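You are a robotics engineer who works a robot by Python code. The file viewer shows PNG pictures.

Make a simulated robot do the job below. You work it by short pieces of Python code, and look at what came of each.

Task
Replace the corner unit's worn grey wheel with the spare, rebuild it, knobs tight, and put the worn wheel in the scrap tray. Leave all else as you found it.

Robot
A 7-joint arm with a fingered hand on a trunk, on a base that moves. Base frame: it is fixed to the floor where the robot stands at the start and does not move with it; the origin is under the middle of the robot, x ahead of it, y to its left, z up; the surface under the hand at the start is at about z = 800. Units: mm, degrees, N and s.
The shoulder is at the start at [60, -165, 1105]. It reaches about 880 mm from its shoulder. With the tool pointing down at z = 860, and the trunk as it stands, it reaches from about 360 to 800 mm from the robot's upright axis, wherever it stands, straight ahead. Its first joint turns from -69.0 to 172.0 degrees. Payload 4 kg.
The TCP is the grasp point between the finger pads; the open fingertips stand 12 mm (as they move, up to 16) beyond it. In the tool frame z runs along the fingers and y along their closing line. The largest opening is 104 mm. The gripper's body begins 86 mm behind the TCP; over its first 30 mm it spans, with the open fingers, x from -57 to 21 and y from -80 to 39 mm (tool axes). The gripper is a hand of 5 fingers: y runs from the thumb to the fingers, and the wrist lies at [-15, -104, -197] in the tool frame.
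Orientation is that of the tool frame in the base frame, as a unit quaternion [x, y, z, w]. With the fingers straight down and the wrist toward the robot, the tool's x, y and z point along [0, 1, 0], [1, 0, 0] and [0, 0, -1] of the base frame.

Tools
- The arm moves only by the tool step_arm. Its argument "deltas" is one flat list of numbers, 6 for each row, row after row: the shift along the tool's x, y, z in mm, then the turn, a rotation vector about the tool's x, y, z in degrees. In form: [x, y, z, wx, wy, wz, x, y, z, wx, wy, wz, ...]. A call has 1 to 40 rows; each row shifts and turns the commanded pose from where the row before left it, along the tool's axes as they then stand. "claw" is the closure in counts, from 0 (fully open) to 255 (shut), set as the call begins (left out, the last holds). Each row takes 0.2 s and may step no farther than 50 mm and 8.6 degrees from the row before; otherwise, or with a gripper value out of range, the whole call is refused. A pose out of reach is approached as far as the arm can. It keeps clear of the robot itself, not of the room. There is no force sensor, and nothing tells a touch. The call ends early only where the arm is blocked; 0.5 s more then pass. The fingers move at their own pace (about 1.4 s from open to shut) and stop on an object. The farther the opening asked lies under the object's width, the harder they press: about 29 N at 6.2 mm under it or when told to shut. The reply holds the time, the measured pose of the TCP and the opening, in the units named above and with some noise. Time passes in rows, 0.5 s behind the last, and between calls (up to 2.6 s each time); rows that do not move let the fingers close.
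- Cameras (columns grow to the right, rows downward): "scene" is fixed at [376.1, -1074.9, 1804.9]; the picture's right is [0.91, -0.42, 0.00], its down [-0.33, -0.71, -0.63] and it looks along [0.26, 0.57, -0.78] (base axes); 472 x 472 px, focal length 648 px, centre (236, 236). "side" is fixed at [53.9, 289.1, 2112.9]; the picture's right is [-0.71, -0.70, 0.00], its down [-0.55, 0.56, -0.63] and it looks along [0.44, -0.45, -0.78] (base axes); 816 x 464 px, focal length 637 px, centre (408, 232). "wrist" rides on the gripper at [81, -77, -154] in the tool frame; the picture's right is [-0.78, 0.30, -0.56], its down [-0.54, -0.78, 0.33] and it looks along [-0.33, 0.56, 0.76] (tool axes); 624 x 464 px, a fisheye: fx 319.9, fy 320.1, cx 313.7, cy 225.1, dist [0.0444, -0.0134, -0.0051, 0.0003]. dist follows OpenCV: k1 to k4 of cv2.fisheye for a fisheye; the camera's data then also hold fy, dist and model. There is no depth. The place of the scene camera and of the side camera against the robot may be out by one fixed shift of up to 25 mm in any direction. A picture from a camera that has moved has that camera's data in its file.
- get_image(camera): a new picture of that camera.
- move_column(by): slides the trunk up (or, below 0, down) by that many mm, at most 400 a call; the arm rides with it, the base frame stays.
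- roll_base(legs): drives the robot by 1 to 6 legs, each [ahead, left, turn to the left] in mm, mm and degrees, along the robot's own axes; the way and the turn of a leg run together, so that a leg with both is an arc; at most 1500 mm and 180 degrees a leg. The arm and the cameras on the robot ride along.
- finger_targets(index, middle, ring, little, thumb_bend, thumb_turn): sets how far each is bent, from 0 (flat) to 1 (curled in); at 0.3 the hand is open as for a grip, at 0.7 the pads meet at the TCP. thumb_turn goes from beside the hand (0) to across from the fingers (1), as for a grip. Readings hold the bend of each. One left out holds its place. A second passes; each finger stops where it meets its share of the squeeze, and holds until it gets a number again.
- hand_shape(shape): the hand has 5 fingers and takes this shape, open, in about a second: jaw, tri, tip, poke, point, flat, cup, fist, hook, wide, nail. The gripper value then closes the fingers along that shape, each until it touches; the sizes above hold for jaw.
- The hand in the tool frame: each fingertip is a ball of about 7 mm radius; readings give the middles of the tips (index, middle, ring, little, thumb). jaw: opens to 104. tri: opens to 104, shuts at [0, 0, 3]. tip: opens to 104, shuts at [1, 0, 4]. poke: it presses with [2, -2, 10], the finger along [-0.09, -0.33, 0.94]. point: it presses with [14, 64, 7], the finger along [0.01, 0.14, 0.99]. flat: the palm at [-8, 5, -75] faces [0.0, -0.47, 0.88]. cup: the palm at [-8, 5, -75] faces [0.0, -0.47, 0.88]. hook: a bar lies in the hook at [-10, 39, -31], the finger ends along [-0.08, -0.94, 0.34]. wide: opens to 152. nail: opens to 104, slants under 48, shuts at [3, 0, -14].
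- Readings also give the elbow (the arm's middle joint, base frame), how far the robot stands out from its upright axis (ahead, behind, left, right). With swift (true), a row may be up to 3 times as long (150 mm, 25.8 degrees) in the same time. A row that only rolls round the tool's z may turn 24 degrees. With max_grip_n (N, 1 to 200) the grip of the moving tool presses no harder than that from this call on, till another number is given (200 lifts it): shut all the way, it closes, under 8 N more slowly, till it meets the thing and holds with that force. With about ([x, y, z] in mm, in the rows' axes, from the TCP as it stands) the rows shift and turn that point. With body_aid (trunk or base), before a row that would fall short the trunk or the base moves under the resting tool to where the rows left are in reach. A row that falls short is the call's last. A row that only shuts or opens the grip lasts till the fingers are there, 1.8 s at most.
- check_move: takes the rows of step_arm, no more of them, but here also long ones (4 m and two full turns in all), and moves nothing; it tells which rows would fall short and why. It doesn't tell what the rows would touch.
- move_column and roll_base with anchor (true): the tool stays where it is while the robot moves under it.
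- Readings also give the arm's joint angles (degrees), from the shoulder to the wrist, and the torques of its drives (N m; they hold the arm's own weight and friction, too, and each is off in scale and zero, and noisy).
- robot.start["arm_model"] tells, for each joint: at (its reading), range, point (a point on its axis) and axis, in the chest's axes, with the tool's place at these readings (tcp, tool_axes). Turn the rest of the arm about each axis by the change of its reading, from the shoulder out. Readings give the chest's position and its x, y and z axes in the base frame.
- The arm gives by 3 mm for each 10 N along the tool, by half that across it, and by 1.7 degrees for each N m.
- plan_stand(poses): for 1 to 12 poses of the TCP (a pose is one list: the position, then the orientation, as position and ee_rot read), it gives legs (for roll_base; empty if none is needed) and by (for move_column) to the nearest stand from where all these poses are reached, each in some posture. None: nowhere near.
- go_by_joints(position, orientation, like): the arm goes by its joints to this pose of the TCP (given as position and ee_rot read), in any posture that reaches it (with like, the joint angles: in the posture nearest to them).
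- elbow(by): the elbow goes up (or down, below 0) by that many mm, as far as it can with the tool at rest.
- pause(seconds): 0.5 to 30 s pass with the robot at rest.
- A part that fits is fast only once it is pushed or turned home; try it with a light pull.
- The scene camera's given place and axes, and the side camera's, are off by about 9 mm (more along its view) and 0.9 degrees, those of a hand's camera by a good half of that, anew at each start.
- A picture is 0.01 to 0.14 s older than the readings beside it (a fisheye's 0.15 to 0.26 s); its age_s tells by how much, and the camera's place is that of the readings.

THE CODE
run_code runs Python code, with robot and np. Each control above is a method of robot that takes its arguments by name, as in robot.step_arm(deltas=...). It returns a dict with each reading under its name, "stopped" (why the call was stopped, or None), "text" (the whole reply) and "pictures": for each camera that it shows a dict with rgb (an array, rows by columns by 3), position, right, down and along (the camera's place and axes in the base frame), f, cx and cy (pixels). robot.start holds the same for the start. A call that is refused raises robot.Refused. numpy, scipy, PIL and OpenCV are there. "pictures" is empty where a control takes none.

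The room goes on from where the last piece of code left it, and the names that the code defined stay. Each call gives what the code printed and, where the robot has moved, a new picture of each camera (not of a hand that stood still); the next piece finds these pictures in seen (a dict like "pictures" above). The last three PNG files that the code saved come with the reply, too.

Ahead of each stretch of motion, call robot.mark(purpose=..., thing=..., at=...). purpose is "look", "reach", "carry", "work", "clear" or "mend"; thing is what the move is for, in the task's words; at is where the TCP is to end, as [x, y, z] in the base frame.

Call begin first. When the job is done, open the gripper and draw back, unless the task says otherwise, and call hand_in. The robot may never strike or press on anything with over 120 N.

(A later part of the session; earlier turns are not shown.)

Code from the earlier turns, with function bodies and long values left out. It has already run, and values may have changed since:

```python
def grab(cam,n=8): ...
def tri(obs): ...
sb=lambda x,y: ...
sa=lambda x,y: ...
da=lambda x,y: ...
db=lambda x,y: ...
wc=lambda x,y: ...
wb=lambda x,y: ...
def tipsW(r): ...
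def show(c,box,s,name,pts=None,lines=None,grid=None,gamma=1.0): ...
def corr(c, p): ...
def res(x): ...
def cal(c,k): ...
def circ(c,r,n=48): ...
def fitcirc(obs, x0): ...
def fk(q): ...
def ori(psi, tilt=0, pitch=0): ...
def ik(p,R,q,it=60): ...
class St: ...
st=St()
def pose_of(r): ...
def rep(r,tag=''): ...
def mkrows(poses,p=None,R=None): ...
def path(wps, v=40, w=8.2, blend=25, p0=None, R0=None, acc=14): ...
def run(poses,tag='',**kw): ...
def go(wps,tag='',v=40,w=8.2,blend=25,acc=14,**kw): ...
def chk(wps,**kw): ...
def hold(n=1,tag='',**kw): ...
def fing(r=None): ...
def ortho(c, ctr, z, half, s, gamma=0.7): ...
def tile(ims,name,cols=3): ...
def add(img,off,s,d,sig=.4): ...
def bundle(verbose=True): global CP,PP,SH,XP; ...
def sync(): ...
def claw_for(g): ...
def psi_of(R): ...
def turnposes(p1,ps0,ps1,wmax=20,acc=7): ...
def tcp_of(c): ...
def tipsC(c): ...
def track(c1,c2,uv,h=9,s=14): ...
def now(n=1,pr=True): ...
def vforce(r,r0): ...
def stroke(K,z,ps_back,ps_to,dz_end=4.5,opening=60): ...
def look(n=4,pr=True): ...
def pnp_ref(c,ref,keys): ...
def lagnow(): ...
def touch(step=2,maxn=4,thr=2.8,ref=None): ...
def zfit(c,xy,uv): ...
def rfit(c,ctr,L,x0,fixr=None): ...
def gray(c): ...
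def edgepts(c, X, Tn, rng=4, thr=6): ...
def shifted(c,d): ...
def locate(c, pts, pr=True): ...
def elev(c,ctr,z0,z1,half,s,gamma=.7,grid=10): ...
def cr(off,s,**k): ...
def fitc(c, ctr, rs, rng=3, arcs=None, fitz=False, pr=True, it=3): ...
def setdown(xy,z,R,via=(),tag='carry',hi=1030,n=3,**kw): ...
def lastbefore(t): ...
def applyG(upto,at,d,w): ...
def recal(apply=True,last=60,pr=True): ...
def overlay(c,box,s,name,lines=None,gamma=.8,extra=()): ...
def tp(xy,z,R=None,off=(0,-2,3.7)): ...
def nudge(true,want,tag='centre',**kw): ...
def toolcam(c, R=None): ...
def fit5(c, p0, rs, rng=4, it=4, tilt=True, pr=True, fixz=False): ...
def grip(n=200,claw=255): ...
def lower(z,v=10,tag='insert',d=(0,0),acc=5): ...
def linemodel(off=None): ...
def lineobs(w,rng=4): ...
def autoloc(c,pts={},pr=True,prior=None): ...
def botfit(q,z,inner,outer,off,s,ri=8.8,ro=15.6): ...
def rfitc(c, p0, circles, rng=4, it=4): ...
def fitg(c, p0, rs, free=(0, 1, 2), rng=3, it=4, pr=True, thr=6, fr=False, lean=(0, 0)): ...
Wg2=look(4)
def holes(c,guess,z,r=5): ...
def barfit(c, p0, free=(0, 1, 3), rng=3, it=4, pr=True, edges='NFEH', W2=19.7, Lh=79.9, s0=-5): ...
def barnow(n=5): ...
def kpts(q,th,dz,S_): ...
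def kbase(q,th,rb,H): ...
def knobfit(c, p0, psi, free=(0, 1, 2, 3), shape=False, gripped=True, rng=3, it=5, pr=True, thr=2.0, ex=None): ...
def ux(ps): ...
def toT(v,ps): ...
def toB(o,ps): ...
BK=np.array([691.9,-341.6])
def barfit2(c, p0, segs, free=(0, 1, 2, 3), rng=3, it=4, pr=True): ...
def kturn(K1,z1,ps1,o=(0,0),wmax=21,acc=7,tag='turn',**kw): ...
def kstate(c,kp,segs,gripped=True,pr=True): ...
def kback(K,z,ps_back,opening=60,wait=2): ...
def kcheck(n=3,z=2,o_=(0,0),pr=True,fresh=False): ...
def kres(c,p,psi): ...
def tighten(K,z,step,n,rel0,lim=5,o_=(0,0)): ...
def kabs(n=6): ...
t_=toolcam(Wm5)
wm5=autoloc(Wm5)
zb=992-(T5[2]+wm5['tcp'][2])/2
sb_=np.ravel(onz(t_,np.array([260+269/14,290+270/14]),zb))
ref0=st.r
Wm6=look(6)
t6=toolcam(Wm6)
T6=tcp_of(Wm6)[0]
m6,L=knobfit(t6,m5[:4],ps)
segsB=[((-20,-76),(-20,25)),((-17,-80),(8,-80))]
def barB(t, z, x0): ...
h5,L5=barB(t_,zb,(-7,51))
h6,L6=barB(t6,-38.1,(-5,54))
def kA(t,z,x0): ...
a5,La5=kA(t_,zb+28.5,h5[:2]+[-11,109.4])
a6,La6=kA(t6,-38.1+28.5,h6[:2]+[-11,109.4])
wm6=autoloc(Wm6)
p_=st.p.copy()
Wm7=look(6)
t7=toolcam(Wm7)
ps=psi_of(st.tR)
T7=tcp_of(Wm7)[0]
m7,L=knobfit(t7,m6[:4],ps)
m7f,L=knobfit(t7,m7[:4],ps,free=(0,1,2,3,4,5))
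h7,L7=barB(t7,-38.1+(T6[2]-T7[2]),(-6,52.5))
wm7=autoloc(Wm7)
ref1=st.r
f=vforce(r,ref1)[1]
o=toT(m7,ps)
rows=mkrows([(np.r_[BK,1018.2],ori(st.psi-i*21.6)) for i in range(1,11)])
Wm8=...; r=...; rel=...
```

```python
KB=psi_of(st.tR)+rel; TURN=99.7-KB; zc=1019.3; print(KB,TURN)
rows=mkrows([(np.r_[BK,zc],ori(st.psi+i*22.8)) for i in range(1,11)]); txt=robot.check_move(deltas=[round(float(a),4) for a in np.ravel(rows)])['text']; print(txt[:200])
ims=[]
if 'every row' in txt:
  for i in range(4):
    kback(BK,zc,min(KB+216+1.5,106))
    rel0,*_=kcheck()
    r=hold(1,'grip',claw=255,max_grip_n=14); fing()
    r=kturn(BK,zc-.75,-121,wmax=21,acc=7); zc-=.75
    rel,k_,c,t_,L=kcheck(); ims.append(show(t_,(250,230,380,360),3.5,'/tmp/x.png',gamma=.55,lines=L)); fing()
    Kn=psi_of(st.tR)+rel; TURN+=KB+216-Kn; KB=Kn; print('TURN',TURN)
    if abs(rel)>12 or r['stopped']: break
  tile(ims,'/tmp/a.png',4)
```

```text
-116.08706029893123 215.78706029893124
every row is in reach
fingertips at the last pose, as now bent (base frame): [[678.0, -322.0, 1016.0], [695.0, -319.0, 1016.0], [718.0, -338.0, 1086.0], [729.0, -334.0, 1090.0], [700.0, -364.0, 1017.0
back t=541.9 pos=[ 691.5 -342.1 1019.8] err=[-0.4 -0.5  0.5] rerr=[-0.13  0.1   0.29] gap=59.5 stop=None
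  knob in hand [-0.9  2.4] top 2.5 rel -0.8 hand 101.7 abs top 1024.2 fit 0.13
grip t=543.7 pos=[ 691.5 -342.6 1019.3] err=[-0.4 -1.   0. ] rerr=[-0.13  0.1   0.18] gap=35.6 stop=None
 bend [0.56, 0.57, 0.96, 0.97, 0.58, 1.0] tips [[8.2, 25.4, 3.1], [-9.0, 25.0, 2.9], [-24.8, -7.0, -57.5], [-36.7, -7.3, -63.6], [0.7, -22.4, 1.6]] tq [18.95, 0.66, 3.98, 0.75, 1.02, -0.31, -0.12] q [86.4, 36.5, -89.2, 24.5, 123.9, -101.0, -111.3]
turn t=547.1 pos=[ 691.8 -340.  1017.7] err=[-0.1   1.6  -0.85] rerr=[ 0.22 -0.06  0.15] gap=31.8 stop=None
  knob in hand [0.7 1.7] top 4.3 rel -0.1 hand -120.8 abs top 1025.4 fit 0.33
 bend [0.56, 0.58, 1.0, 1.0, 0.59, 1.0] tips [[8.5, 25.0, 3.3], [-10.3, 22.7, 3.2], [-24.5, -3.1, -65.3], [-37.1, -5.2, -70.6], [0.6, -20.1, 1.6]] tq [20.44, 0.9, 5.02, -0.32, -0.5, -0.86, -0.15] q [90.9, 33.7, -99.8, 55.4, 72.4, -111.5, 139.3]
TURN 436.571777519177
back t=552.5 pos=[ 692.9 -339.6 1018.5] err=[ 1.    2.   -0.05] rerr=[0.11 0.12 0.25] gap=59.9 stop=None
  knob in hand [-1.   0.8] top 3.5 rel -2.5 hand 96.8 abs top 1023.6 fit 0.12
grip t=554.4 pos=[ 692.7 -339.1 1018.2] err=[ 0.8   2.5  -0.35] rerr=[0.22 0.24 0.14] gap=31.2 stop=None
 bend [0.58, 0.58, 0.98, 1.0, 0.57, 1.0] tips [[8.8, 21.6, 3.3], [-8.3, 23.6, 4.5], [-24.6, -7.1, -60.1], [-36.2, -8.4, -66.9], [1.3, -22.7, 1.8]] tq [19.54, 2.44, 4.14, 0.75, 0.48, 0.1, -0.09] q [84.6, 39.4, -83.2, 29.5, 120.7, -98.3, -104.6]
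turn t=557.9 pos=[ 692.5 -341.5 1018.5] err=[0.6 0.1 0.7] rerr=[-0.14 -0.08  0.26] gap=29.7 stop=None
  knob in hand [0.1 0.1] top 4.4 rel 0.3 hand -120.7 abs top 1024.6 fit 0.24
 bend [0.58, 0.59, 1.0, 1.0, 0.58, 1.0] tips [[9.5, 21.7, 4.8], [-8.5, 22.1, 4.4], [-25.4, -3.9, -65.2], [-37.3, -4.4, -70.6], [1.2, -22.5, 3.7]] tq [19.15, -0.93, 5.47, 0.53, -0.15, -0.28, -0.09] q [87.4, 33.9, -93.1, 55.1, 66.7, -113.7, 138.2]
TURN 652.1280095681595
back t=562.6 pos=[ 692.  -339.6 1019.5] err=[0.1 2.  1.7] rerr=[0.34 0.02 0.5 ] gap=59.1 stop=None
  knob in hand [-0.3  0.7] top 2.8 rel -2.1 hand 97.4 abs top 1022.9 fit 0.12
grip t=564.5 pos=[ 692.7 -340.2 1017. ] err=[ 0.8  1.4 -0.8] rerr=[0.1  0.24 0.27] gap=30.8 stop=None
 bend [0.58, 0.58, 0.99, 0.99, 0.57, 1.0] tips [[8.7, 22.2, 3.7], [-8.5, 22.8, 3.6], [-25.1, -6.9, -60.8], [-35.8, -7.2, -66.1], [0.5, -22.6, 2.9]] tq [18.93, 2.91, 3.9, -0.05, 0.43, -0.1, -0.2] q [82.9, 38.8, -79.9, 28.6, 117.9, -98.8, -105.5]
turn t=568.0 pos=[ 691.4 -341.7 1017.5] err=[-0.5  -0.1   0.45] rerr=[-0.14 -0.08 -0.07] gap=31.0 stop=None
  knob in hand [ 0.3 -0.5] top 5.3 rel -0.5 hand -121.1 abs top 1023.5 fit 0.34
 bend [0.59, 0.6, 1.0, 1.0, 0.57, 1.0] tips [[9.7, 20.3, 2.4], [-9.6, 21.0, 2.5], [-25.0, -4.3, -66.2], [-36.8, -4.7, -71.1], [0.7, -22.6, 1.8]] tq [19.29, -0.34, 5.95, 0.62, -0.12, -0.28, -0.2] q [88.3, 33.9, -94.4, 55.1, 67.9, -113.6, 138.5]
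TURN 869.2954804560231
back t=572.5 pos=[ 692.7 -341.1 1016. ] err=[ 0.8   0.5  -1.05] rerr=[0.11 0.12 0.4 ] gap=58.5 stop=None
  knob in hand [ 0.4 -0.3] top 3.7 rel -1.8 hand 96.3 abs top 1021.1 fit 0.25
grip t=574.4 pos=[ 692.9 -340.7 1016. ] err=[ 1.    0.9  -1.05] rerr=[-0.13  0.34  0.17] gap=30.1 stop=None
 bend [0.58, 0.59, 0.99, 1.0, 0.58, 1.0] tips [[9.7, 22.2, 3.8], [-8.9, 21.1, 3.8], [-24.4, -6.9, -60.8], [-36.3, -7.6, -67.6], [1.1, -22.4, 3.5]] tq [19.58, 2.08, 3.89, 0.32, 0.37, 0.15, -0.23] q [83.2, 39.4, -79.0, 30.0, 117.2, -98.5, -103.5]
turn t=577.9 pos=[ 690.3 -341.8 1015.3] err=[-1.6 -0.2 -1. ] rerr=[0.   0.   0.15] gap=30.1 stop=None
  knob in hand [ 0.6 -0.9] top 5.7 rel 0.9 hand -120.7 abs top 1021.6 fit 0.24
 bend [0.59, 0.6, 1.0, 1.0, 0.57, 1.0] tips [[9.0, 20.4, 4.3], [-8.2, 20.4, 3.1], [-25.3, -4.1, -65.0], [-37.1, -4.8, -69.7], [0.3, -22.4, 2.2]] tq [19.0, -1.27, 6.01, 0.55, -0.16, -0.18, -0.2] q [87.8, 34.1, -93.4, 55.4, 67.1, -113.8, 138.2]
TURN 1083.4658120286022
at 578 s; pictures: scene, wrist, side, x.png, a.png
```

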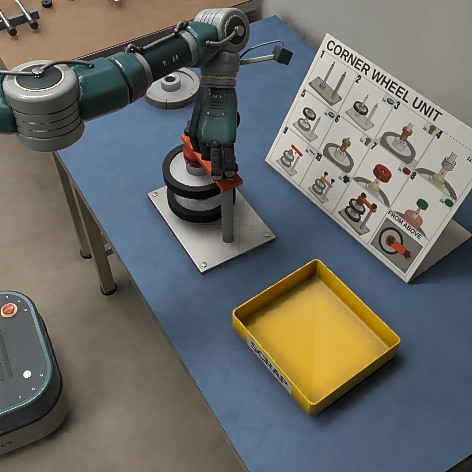

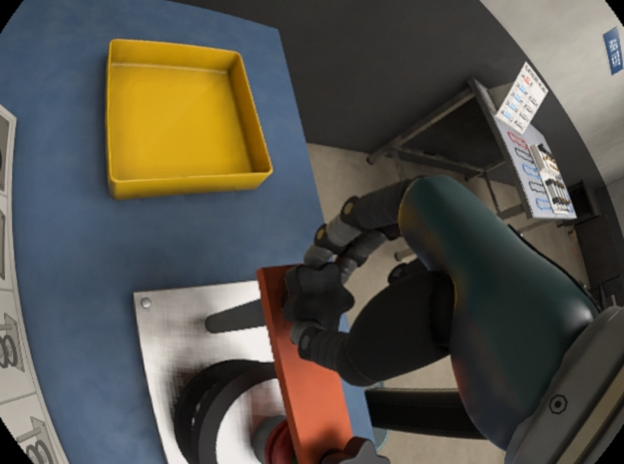

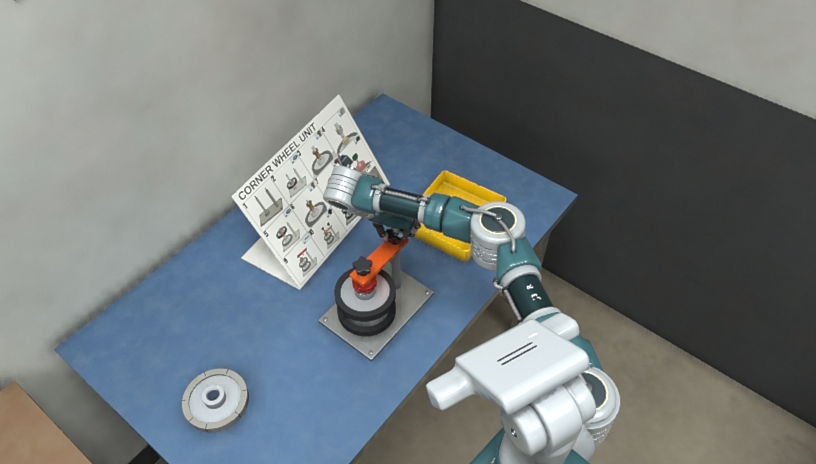

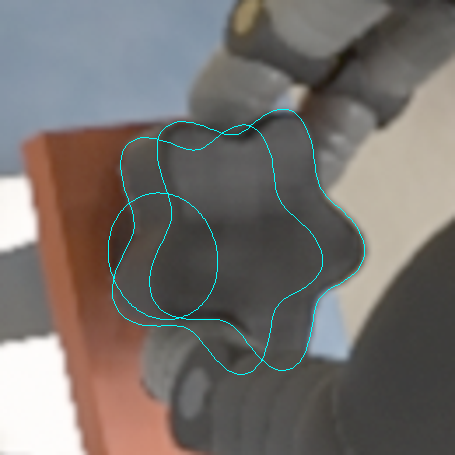

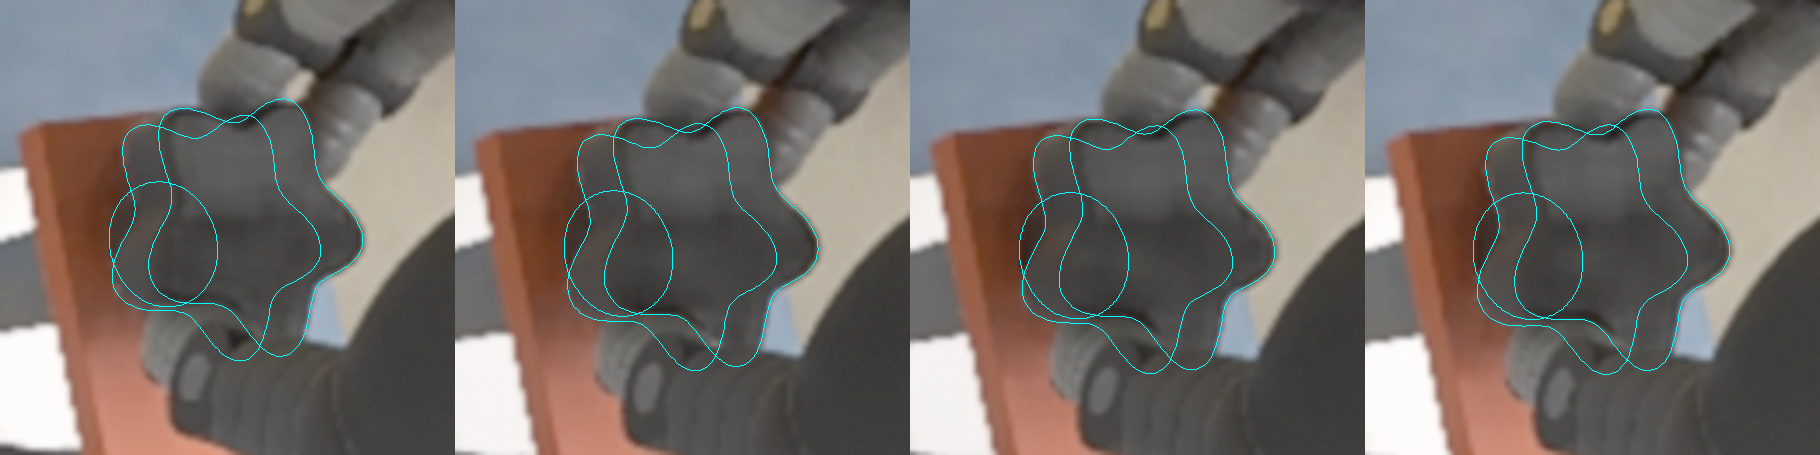

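```python
kback(BK,zc+.3,min(KB+216+1.5,106))
rel0,*_=kcheck()
r=hold(1,'grip',claw=255); fing()
r=kturn(BK,zc-.4,-121,wmax=21,acc=5); zc-=.4
rel,k_,c,t_,L=kcheck(); fing()
Kn=psi_of(st.tR)+rel; TURN+=KB+216-Kn; KB=Kn; print('TURN',TURN)
rows=mkrows([(st.p,ori(st.psi-i*6)) for i in range(1,7)]); print(robot.check_move(deltas=[round(float(a),4) for a in np.ravel(rows)])['text'][:400])
show(t_,(250,230,380,360),4,'/tmp/a.png',gamma=.55,lines=L)
```

```text
back t=582.7 pos=[ 693.5 -341.3 1015.1] err=[ 1.6  0.3 -1.5] rerr=[ 0.35 -0.09  0.06] gap=61.0 stop=None
  knob in hand [0.8 1.4] top 3.7 rel -2.8 hand 97.7 abs top 1021.6 fit 0.11
grip t=584.6 pos=[ 692.9 -339.5 1014.3] err=[ 1.   2.1 -2.3] rerr=[ 0.34  0.02 -0.05] gap=31.6 stop=None
 bend [0.57, 0.6, 0.99, 0.99, 0.58, 1.0] tips [[8.9, 24.4, 4.3], [-8.0, 21.6, 2.2], [-24.9, -7.2, -61.1], [-36.3, -7.2, -65.4], [1.5, -21.9, 2.3]] tq [19.75, 1.64, 4.03, 0.27, 0.56, 0.12, -0.22] q [83.8, 38.3, -81.9, 27.6, 119.4, -99.0, -106.5]
turn t=588.2 pos=[ 691.9 -342.4 1014.8] err=[ 0.  -0.8 -1.1] rerr=[-0.39 -0.13  0.04] gap=27.6 stop=None
  knob in hand [ 0.2 -0.1] top 5.7 rel 2.5 hand -120.9 abs top 1021.6 fit 0.26
 bend [0.58, 0.62, 1.0, 1.0, 0.59, 1.0] tips [[9.7, 23.0, 3.7], [-10.3, 18.7, 3.1], [-24.5, -4.7, -64.9], [-36.5, -5.4, -70.6], [-0.2, -21.2, 2.6]] tq [19.72, -0.59, 5.63, -0.07, -0.37, 0.31, -0.05] q [87.4, 33.6, -93.3, 54.7, 66.7, -113.7, 138.2]
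TURN 1298.1104154724846
every row is in reach
fingertips at the last pose, as now bent (base frame): [[675.0, -359.0, 1011.0], [672.0, -339.0, 1012.0], [687.0, -316.0, 1080.0], [683.0, -305.0, 1086.0], [712.0, -333.0, 1012.0]]
at 588 s; pictures: scene, wrist, side, a.png
```

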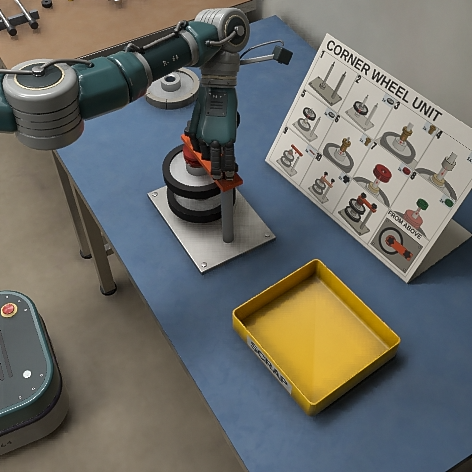

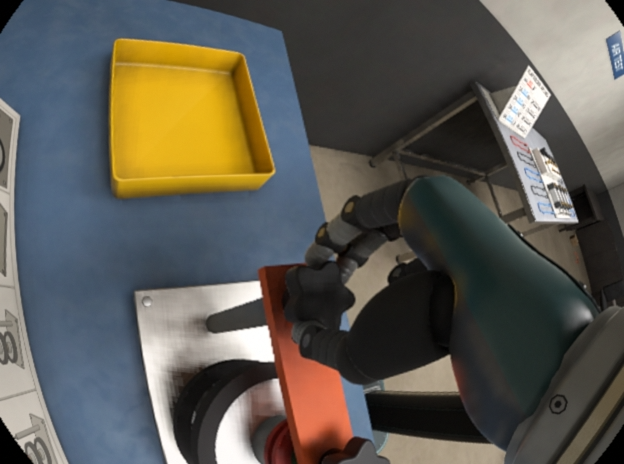

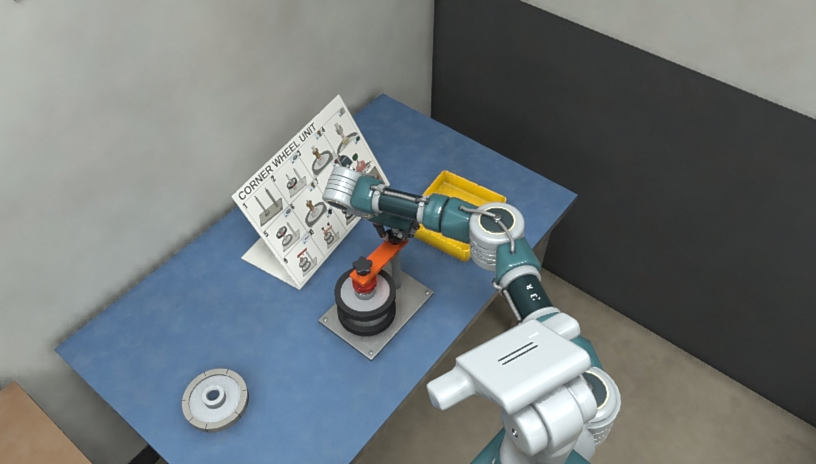

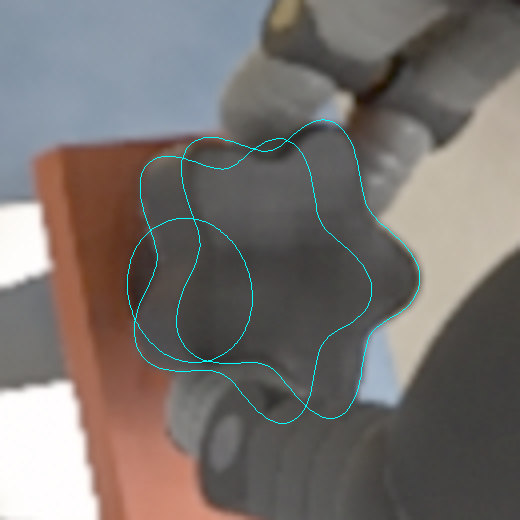

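```python
zc=1016.6
kback(BK,zc,KB+216+1)
rel0,*_=kcheck()
r=grip(200); rel0,k_,c,t_,L=kcheck()
for tgt_ in (58,22,-14,-50,-86,-104):
    r=kturn(BK,zc-.3,tgt_,wmax=14,acc=9,tag='tighten')
    rel,k_,c,t_,L=kcheck(z=4); e=(psi_of(pose_of(r)[1])-st.psi+180)%360-180; e2=(psi_of(st.tR)-st.psi+180)%360-180
    print('   knob angle',round(psi_of(st.tR)+rel,1),'hand lag',round(e,2),round(e2,2),'tips',[t[:2] for t in np.array(r['fingertips'])[[0,1,4]].tolist()],'tq',r['joint torques'])
    if rel-rel0>5.5 or (e+e2)/2>.62 or r['stopped']: break
show(t_,(250,230,380,360),5,'/tmp/a.png',gamma=.55,lines=L)
```

```text
back t=592.8 pos=[ 691.3 -341.5 1016.5] err=[-0.6  0.1 -0.1] rerr=[0.33 0.14 0.36] gap=59.3 stop=None
  knob in hand [0.9 0.1] top 3.3 rel 0.8 hand 99.0 abs top 1021.0 fit 0.14
grip t=594.8 pos=[ 691.4 -341.2 1016.6] err=[-0.5  0.4  0. ] rerr=[0.22 0.13 0.24] gap=28.1 stop=None
 bend [0.59, 0.59, 0.99, 0.99, 0.58, 1.0] tips [[9.7, 22.5, 4.5], [-8.9, 20.7, 4.2], [-24.9, -7.2, -61.0], [-36.0, -7.5, -65.9], [0.0, -22.1, 2.5]] tq [19.76, 2.08, 3.66, 0.96, 0.67, -0.09, -0.11] q [84.1, 37.8, -81.9, 26.7, 119.0, -100.1, -107.5]
  knob in hand [-0.5  0.8] top 3.4 rel -0.2 hand 98.9 abs top 1019.5 fit 0.15
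tighten t=596.3 pos=[ 692.1 -341.9 1015.7] err=[ 0.2 -0.3 -0.6] rerr=[0.  0.  0.2] gap=25.4 stop=None
  knob in hand [-1.1  1.3] top 3.8 rel 3.3 hand 58.3 abs top 1021.1 fit 0.15
   knob angle 61.6 hand lag 0.2 0.27 tips [[10.3, 21.1], [-10.0, 18.2], [-1.0, -20.6]] tq [15.09, 1.98, 7.19, 1.75, 1.07, 0.02, -0.06]
tighten t=597.7 pos=[ 692.  -341.5 1015.6] err=[ 0.1  0.1 -0.7] rerr=[ 0.19 -0.13  0.43] gap=24.0 stop=None
  knob in hand [-1.3  1.1] top 4.0 rel 4.6 hand 22.3 abs top 1020.6 fit 0.18
   knob angle 26.9 hand lag 0.43 0.33 tips [[10.6, 20.1], [-10.0, 18.2], [-1.0, -20.6]] tq [14.41, -1.33, 8.78, 0.75, 0.39, 1.06, -0.02]
tighten t=599.0 pos=[ 692.3 -341.6 1015.5] err=[ 0.4  0.  -0.8] rerr=[0.   0.   0.19] gap=24.0 stop=None
  knob in hand [-1.3  1.1] top 3.6 rel 1.8 hand -13.8 abs top 1020.1 fit 0.13
   knob angle -12.0 hand lag 0.19 0.22 tips [[8.7, 21.3], [-10.8, 17.0], [0.7, -21.2]] tq [14.69, -0.66, 8.33, 0.56, -0.37, 0.83, -0.06]
tighten t=600.2 pos=[ 692.2 -341.5 1015.4] err=[ 0.3  0.1 -0.9] rerr=[ 0.19 -0.18  0.13] gap=24.3 stop=None
  knob in hand [-1.5  1.6] top 2.8 rel 1.0 hand -49.7 abs top 1018.5 fit 0.13
   knob angle -48.7 hand lag 0.13 0.25 tips [[8.7, 21.3], [-10.8, 17.0], [2.0, -20.1]] tq [15.51, -1.33, 8.19, 0.4, -0.49, 0.26, -0.05]
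tighten t=601.6 pos=[ 693.3 -340.4 1015. ] err=[ 1.4  1.2 -1.3] rerr=[0.   0.   0.36] gap=24.4 stop=None
  knob in hand [0.6 0.4] top 6.2 rel 4.5 hand -85.6 abs top 1022.2 fit 0.28
   knob angle -81.1 hand lag 0.36 0.4 tips [[9.5, 22.2], [-9.2, 17.6], [0.1, -20.4]] tq [17.8, -1.37, 6.89, 0.98, -0.27, -0.18, -0.12]
tighten t=602.6 pos=[ 692.9 -340.7 1014.7] err=[ 1.   0.9 -1.6] rerr=[-0.24 -0.09  0.67] gap=24.6 stop=None
  knob in hand [-0.1  0.6] top 5.4 rel 6.2 hand -103.3 abs top 1021.9 fit 0.3
   knob angle -97.1 hand lag 0.67 0.67 tips [[9.5, 22.2], [-8.9, 18.9], [-1.4, -20.3]] tq [17.71, 0.21, 6.58, 0.35, 0.09, -0.79, -0.06]
at 603 s; pictures: scene, wrist, side, a.png
```

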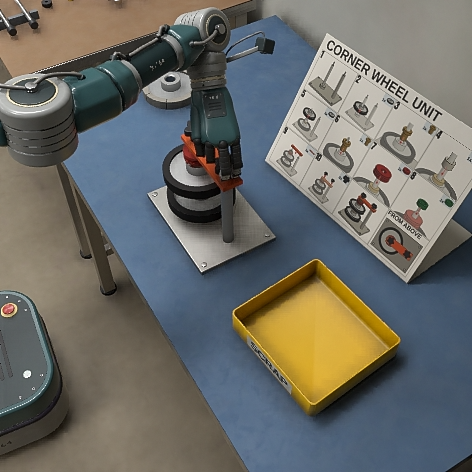

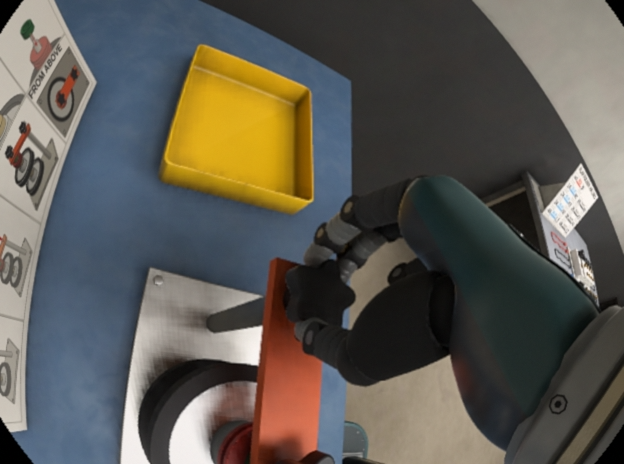

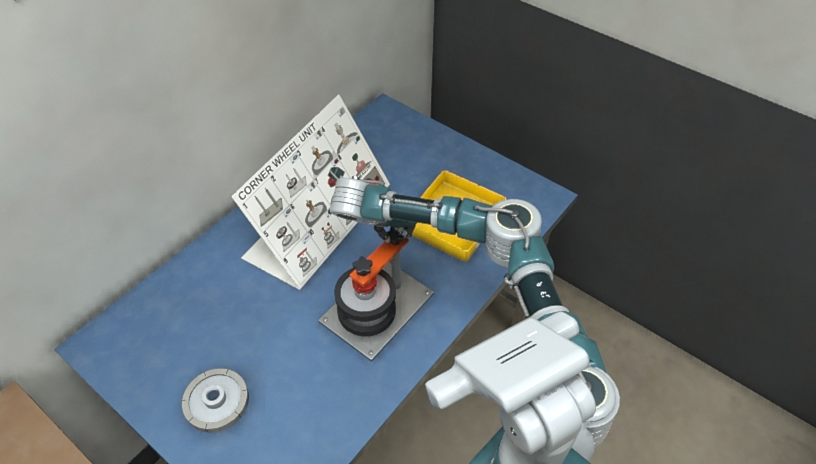

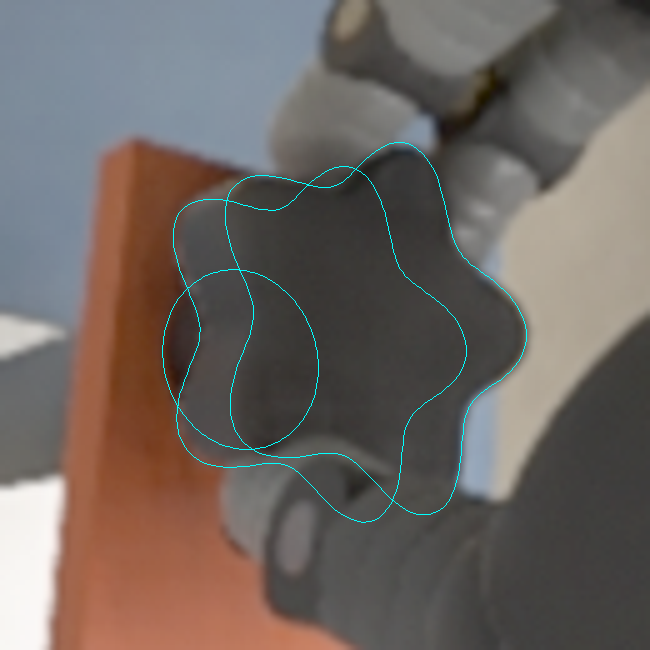

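```python
Kprev=psi_of(st.tR)+rel; ims=[]
for i,stp in enumerate((16,8,8,7,7)):
    r=kturn(BK,st.p[2],st.psi-stp,wmax=4.5,acc=4,tag='tighten')
    rel,k_,Wt2,t2,L2=kabs(); Kn=psi_of(st.tR)+rel; print('  gave',round(Kprev-Kn,1)); ims.append(show(t2,(250,230,380,360),3.5,'/tmp/x.png',gamma=.55,lines=L2[:1]))
    g_=Kprev-Kn; Kprev=Kn
    if g_<3.5 or rel>16 or r['stopped']: break
tile(ims,'/tmp/a.png',3)
```

```text
tighten t=603.8 pos=[ 692.8 -342.3 1015.5] err=[ 0.9 -0.7 -0.8] rerr=[-0.36 -0.02  0.82] gap=20.9 stop=None
  knob in hand [-1.6  0.7] top 3.7 rel 8.5 hand -119.1 abs top 1019.9 fit 0.39
   knob angle -110.6 hand lag 0.82 0.88 tips [[9.6, 21.1, 4.0], [-8.9, 18.2, 2.9], [-25.0, -4.0, -65.5], [-37.4, -4.7, -71.2], [-1.5, -20.4, 2.2]] tq [17.19, -0.06, 5.06, 0.83, 0.85, -0.85, 0.0]
  gave 13.5
tighten t=605.1 pos=[ 692.9 -342.6 1015.4] err=[ 1.  -1.  -0.9] rerr=[-0.58  0.08  1.02] gap=20.9 stop=None
  knob in hand [-1.5  0.3] top 4.0 rel 8.5 hand -127.0 abs top 1021.3 fit 0.32
   knob angle -118.5 hand lag 1.17 1.05 tips [[8.2, 20.4, 4.1], [-8.9, 18.2, 2.9], [-25.0, -4.0, -65.5], [-37.4, -4.7, -71.2], [-1.5, -20.4, 2.2]] tq [18.07, -1.55, 5.31, 1.43, 1.24, -0.68, 0.09]
  gave 7.9
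tighten t=606.6 pos=[ 692.1 -341.6 1015.8] err=[ 0.2  0.  -0.5] rerr=[-0.21  0.09  1.59] gap=20.1 stop=None
  knob in hand [-1.3 -0.2] top 4.2 rel 9.5 hand -134.7 abs top 1022.6 fit 0.36
   knob angle -125.2 hand lag 1.33 1.3 tips [[13.3, 20.1, 3.7], [-7.3, 18.1, 4.2], [-25.0, -4.0, -65.5], [-37.4, -4.7, -71.2], [0.1, -19.6, 2.4]] tq [19.18, -1.13, 5.22, -0.36, 0.38, -0.16, 0.14]
  gave 6.8
tighten t=608.0 pos=[ 692.6 -340.9 1016.2] err=[ 0.7  0.7 -0.1] rerr=[-0.31 -0.1   1.56] gap=15.7 stop=None
  knob in hand [-0.6  1.9] top 3.4 rel 15.3 hand -141.6 abs top 1020.0 fit 0.34
   knob angle -126.4 hand lag 1.3 1.37 tips [[14.6, 11.5, 3.4], [-10.0, 17.8, 5.2], [-25.0, -4.0, -65.5], [-37.4, -4.7, -71.2], [-2.7, -18.9, 1.2]] tq [19.37, -0.13, 3.34, -1.85, -0.45, 0.24, 0.34]
  gave 1.1
at 608 s; pictures: scene, wrist, side, x.png, a.png
```

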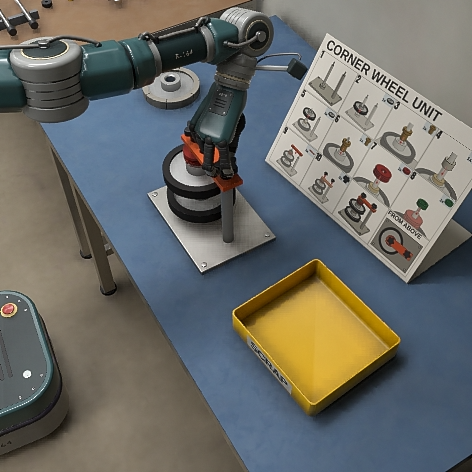

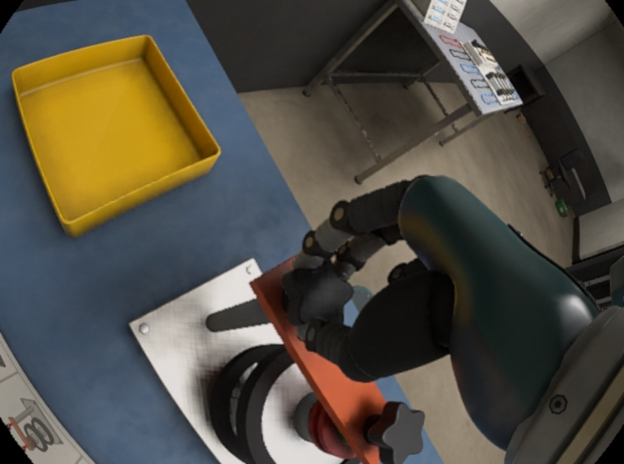

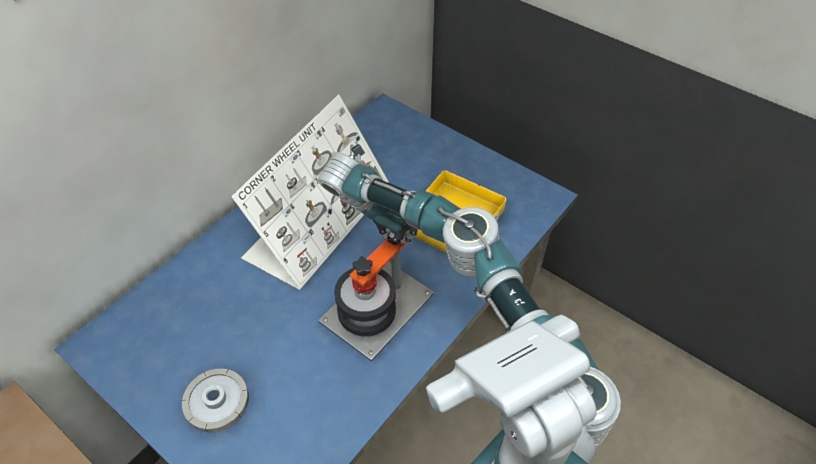

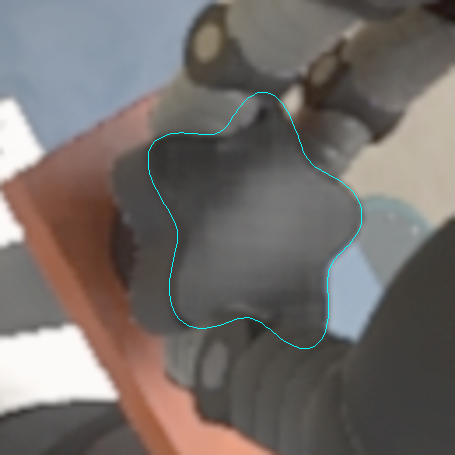

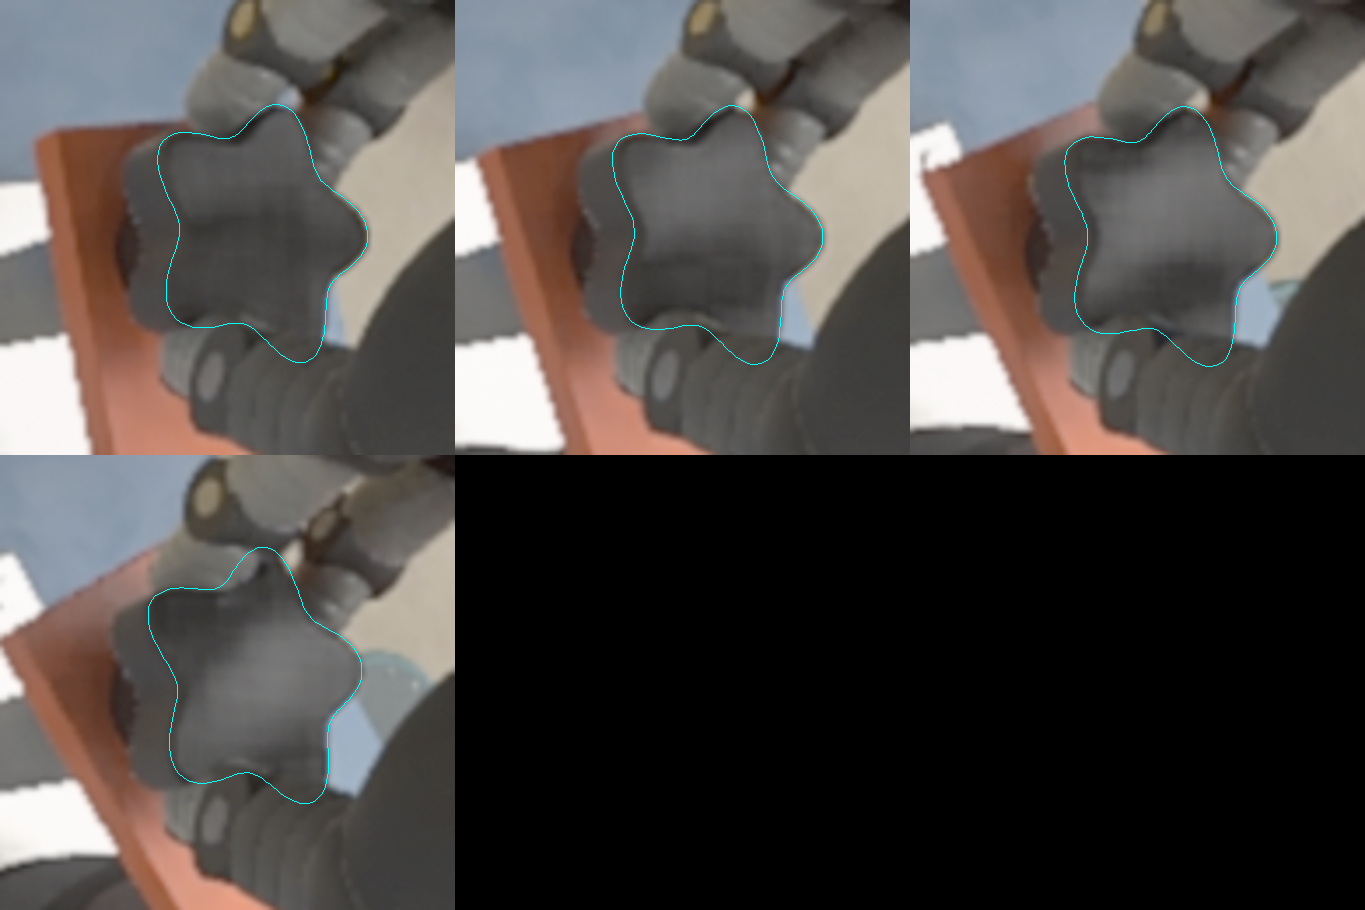

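```python
wt=cal(Wt2,'W')
Sx=grab('scene',10);Dx=grab('side',10)
ims=[ortho(wt,[731,-602],846,150,2),ortho(cal(Wm8,'W'),[731,-602],846,150,2),ortho(cal(Sx,'S'),[731,-602],846,150,2),
     ortho(wm5,[762,149.5],823,100,3),ortho(cal(Wg2,'W'),[762,149.5],823,100,3),ortho(cal(Dx,'D'),[762,149.5],823,100,3)]
tile(ims,'/tmp/a.png',3)
def chk2(wps):
    P_=[(np.array(w[0],float),w[1]) for w in wps]; rows=mkrows(P_)
    print(robot.check_move(deltas=[round(float(a),4) for a in np.ravel(rows)])['text'][:500])
chk2([(np.r_[st.p[:2],1065],ori(-130)),([705,-200,1065],ori(-70)),([740,20,1030],ori(-5)),([762,149.5,930],ori(20)),([762,149.5,836],ori(20)),([755,120,1000],ori(18)),([735,-100,1090],ori(5)),([725,-450,1090],ori(-20)),([731,-602,960],ori(-30)),([731,-602,838],ori(-30))])
```

```text
would fall short: row 10 (row 10: the arm is stretched; short by 47.0 mm and 0.0 degrees; the last pose is in reach with the trunk moved by -50.0 mm; with body_aid the robot looks for a place from which the rows are in reach)
fingertips at the last pose, as now bent (base frame): [[750.0, -595.0, 834.0], [744.0, -619.0, 832.0], [717.0, -621.0, 903.0], [710.0, -631.0, 908.0], [716.0, -594.0, 835.0]]
at 608 s; pictures: scene, wrist, side, a.png
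```

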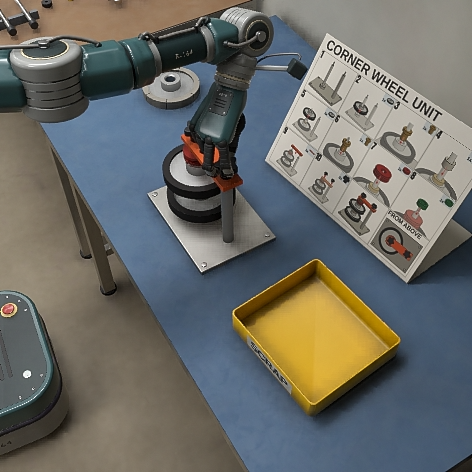

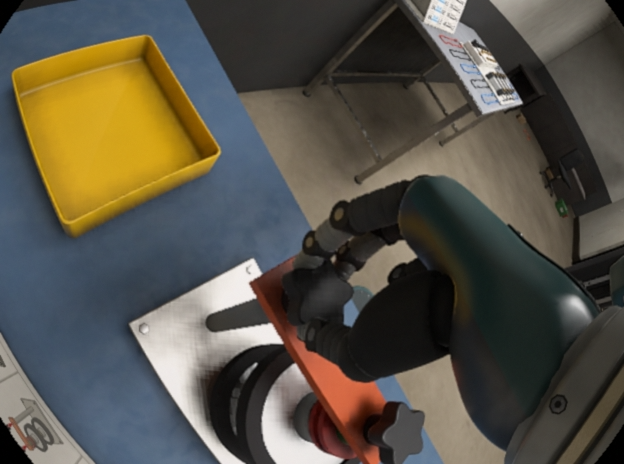

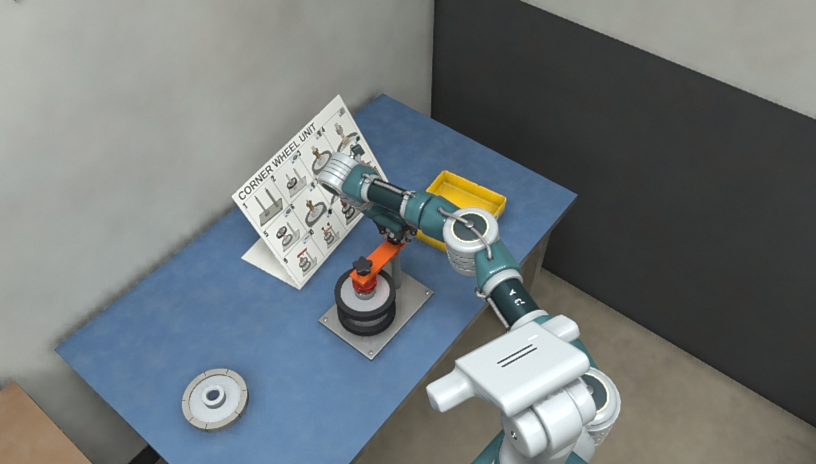

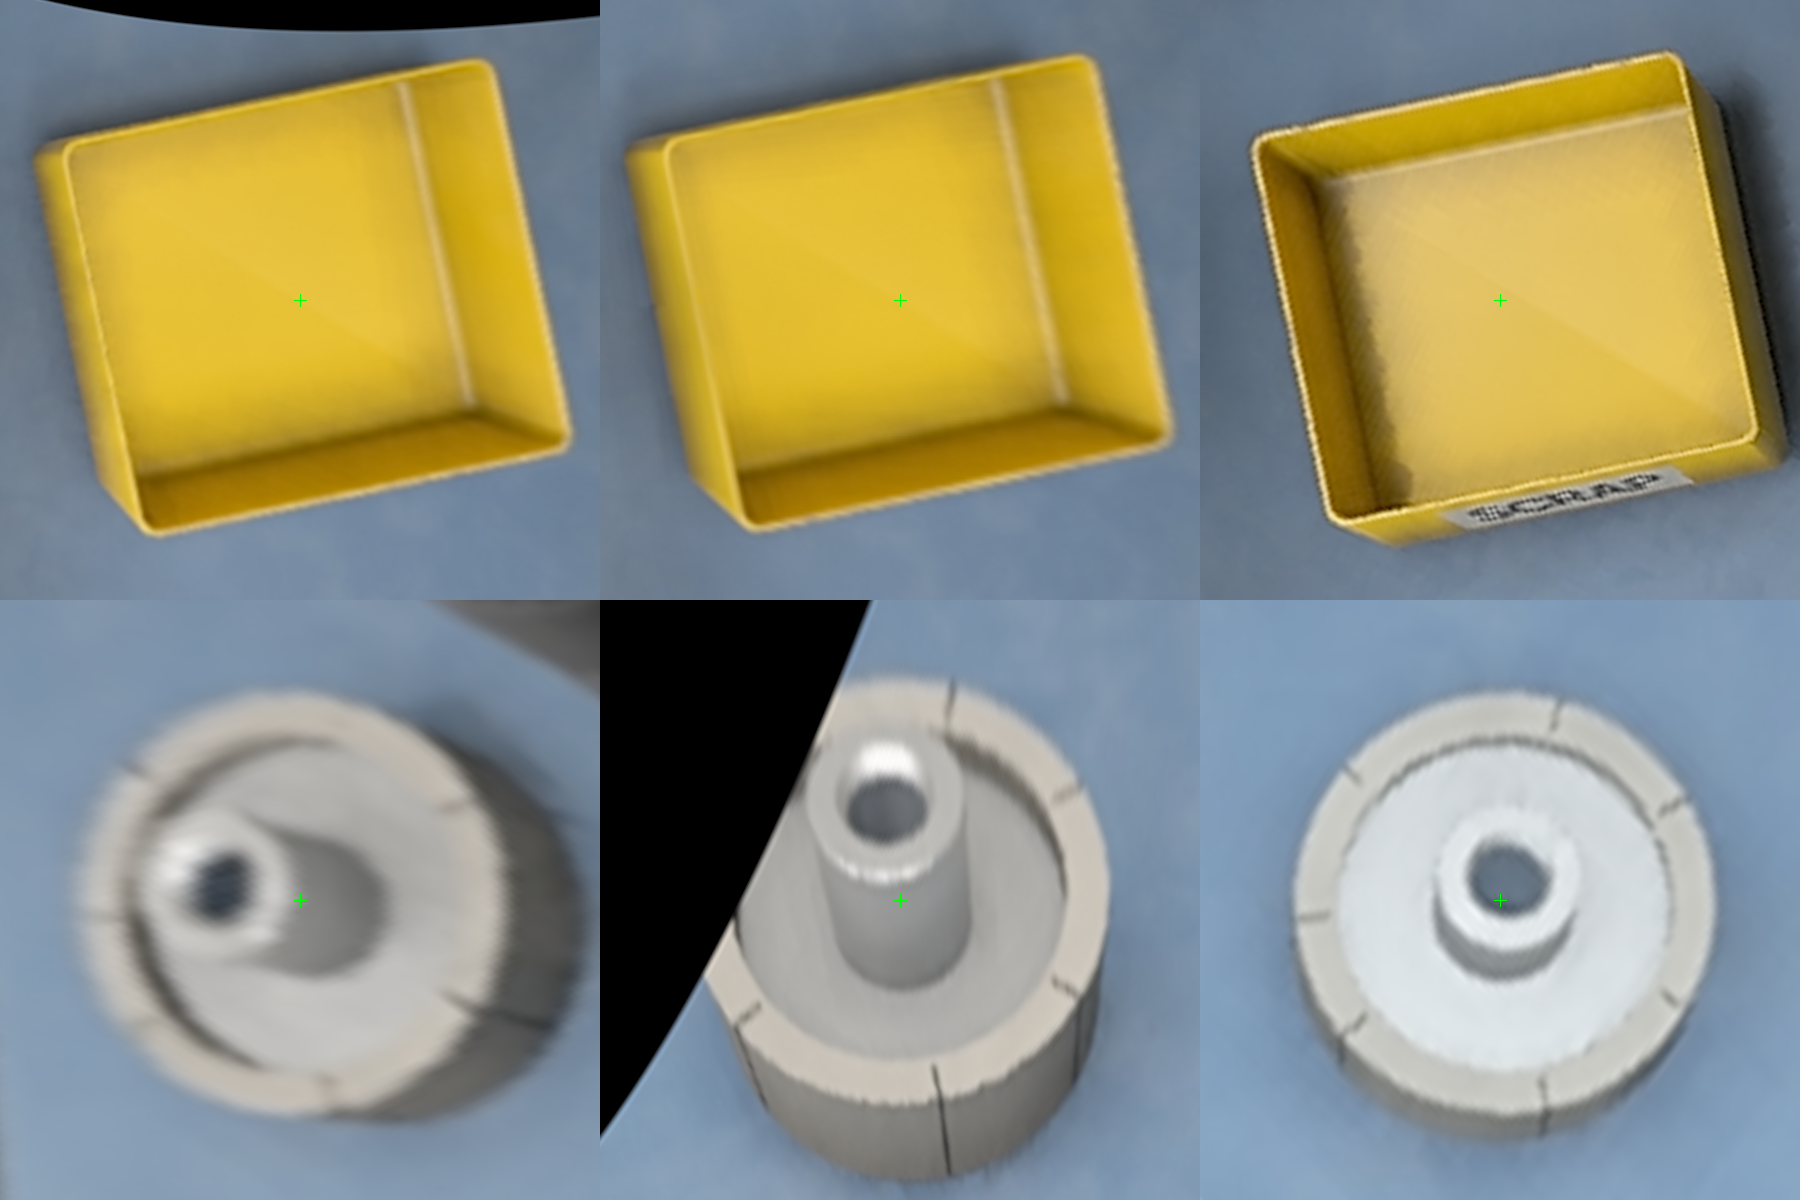

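```python
base_=[(np.r_[st.p[:2],1065],ori(-130)),([705,-200,1065],ori(-70)),([740,20,1030],ori(-5)),([762,149.5,930],ori(20)),([762,149.5,836],ori(20)),([755,120,1000],ori(18)),([735,-100,1090],ori(5)),([725,-450,1090],ori(-20))]
for xy,ps_ in (([729,-598],-36),([724,-592],-36),([720,-585],-36)):
    for z_ in (920,880,838):
        print(xy,ps_,z_,end=' '); P_=[(np.array(w[0],float),w[1]) for w in base_+[([*xy,990],ori(ps_)),([*xy,z_],ori(ps_))]]
        print(robot.check_move(deltas=[round(float(a),4) for a in np.ravel(mkrows(P_))])['text'].split('\n')[0][:130])
print({k:v for k,v in st.r.items() if k not in('text','pictures')})
```

```text
[729, -598] -36 920 every row is in reach
[729, -598] -36 880 every row is in reach
[729, -598] -36 838 would fall short: row 10 (row 10: the arm is stretched; short by 25.0 mm and 0.0 degrees; the last pose is in reach with the trunk
[724, -592] -36 920 every row is in reach
[724, -592] -36 880 every row is in reach
[724, -592] -36 838 every row is in reach
[720, -585] -36 920 every row is in reach
[720, -585] -36 880 every row is in reach
[720, -585] -36 838 every row is in reach
{'stopped': None, 'clock': 608.5, 'position': [692.6, -341.1, 1016.1], 'ee_rot': [0.9, -0.436, 0.001, 0.001], 'finger_gap': 15.6, 'shape': 'tri', 'bend': [0.65, 0.61, 1.0, 1.0, 0.62, 1.0], 'fingertips': [[14.6, 11.5, 3.4], [-10.0, 17.8, 5.2], [-25.0, -4.0, -65.5], [-37.4, -4.7, -71.2], [-2.7, -18.9, 1.2]], 'joint angles': [89.4, 25.8, -100.2, 35.8, 79.2, -115.8, 148.1], 'joint torques': [19.37, -0.13, 3.34, -1.85, -0.45, 0.24, 0.34], 'elbow': [446.9, -293.9, 1249.5], 'trunk travel left (down, up)': [-751.0, 159.0], 'robot x, y, heading': [67.7, 1.9, 0.2], 'stands out': [751.0, 240.0, 240.0, 387.0], 'chest position': [72.0, -3.2, 1255.1], 'chest axes': [[1.0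, 0.0018, -0.0024], [-0.0018, 1.0, 0.0023], [0.0024, -0.0023, 1.0]]}
at 608 s; pictures: scene, wrist, side
```

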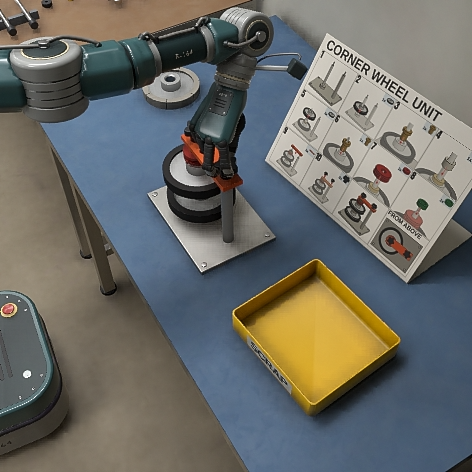

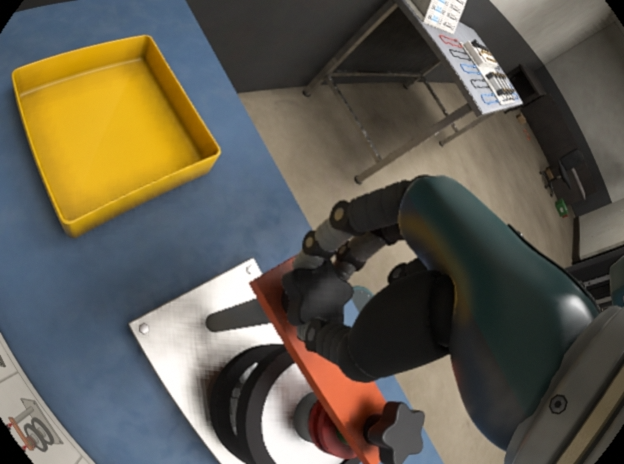

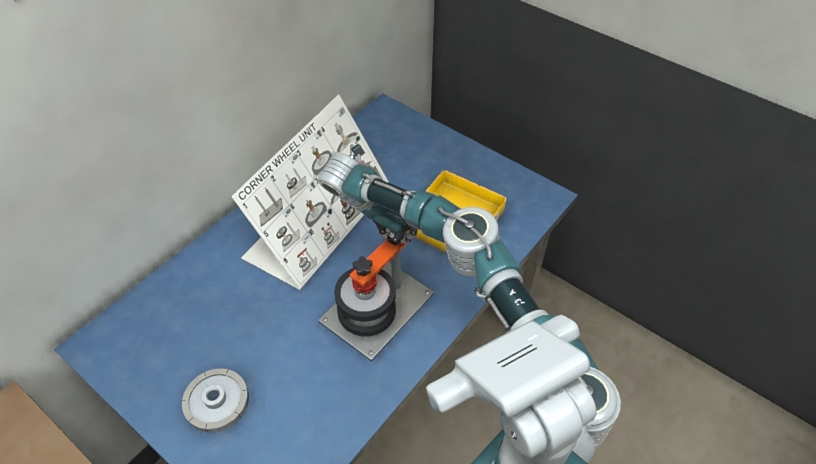

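```python
robot.mark(purpose='clear',thing='knob',at=[692,-342,1060])
r=run([(st.p.copy(),ori(st.psi+3)),(st.p+[0,0,.5],ori(st.psi+6)),(st.p+[0,0,1],ori(st.psi+7))],'open',claw=claw_for(68)); st.psi=psi_of(st.R); fing()
WtB=now(4,False); tB=toolcam(WtB); ps=psi_of(st.tR); kB_,LB=knobfit(tB,[0,0,3.5,-126],ps,gripped=False)
show(tB,(250,230,380,360),4,'/tmp/b.png',gamma=.55,lines=LB[:1])
if st.r['finger_gap']>55 and min(t[1] for t in st.r['fingertips'][:2])>33:
    robot.mark(purpose='reach',thing='worn wheel',at=[762,149.5,837])
    wps=[(np.r_[st.p[:2],1075],ori(-126),25),(np.array([705,-200,1078]),ori(-72)),(np.array([742,30,1030]),ori(-8)),(np.array([762,149.5,935]),ori(18)),(np.array([762,149.5,872]),ori(20),22)]
    chk(wps)
    r=go(wps,'reach',blend=22); st.psi=psi_of(st.R)
    Wx2=look(6); tx=toolcam(Wx2); zt=(st.t[2]+st.r['position'][2])/2
    x2,L=fitg(tx,[0,0,823.5-zt],[(0,70.3,20,100),(0,56,130,260),(17,24,-70,10)],free=(0,1,2),rng=5)
    show(tx,(140,170,420,430),3.5,'/tmp/a.png',lines=L)
```

```text
open t=609.5 pos=[ 692.7 -342.1 1015.6] err=[ 0.8 -0.5 -1.7] rerr=[-0.19 -0.17  0.1 ] gap=38.9 stop=None
 bend [0.55, 0.53, 1.0, 1.0, 0.57, 1.0] tips [[14.3, 25.9, 3.7], [-9.2, 28.6, 3.5], [-25.2, -5.0, -62.9], [-37.6, -5.7, -68.5], [-1.1, -31.3, 3.0]] tq [19.89, 0.03, 3.97, -1.06, -0.32, -0.54, -0.16] q [90.1, 28.5, -100.4, 42.4, 77.7, -114.5, 146.3]
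  knob [  -2.71    0.29    3.23 -125.77    0.      0.  ]  rel 10.1 n [91, 59] med 0.14 | base [ -2.71   0.29 -25.77]
at 610 s; pictures: scene, wrist, side, b.png
```

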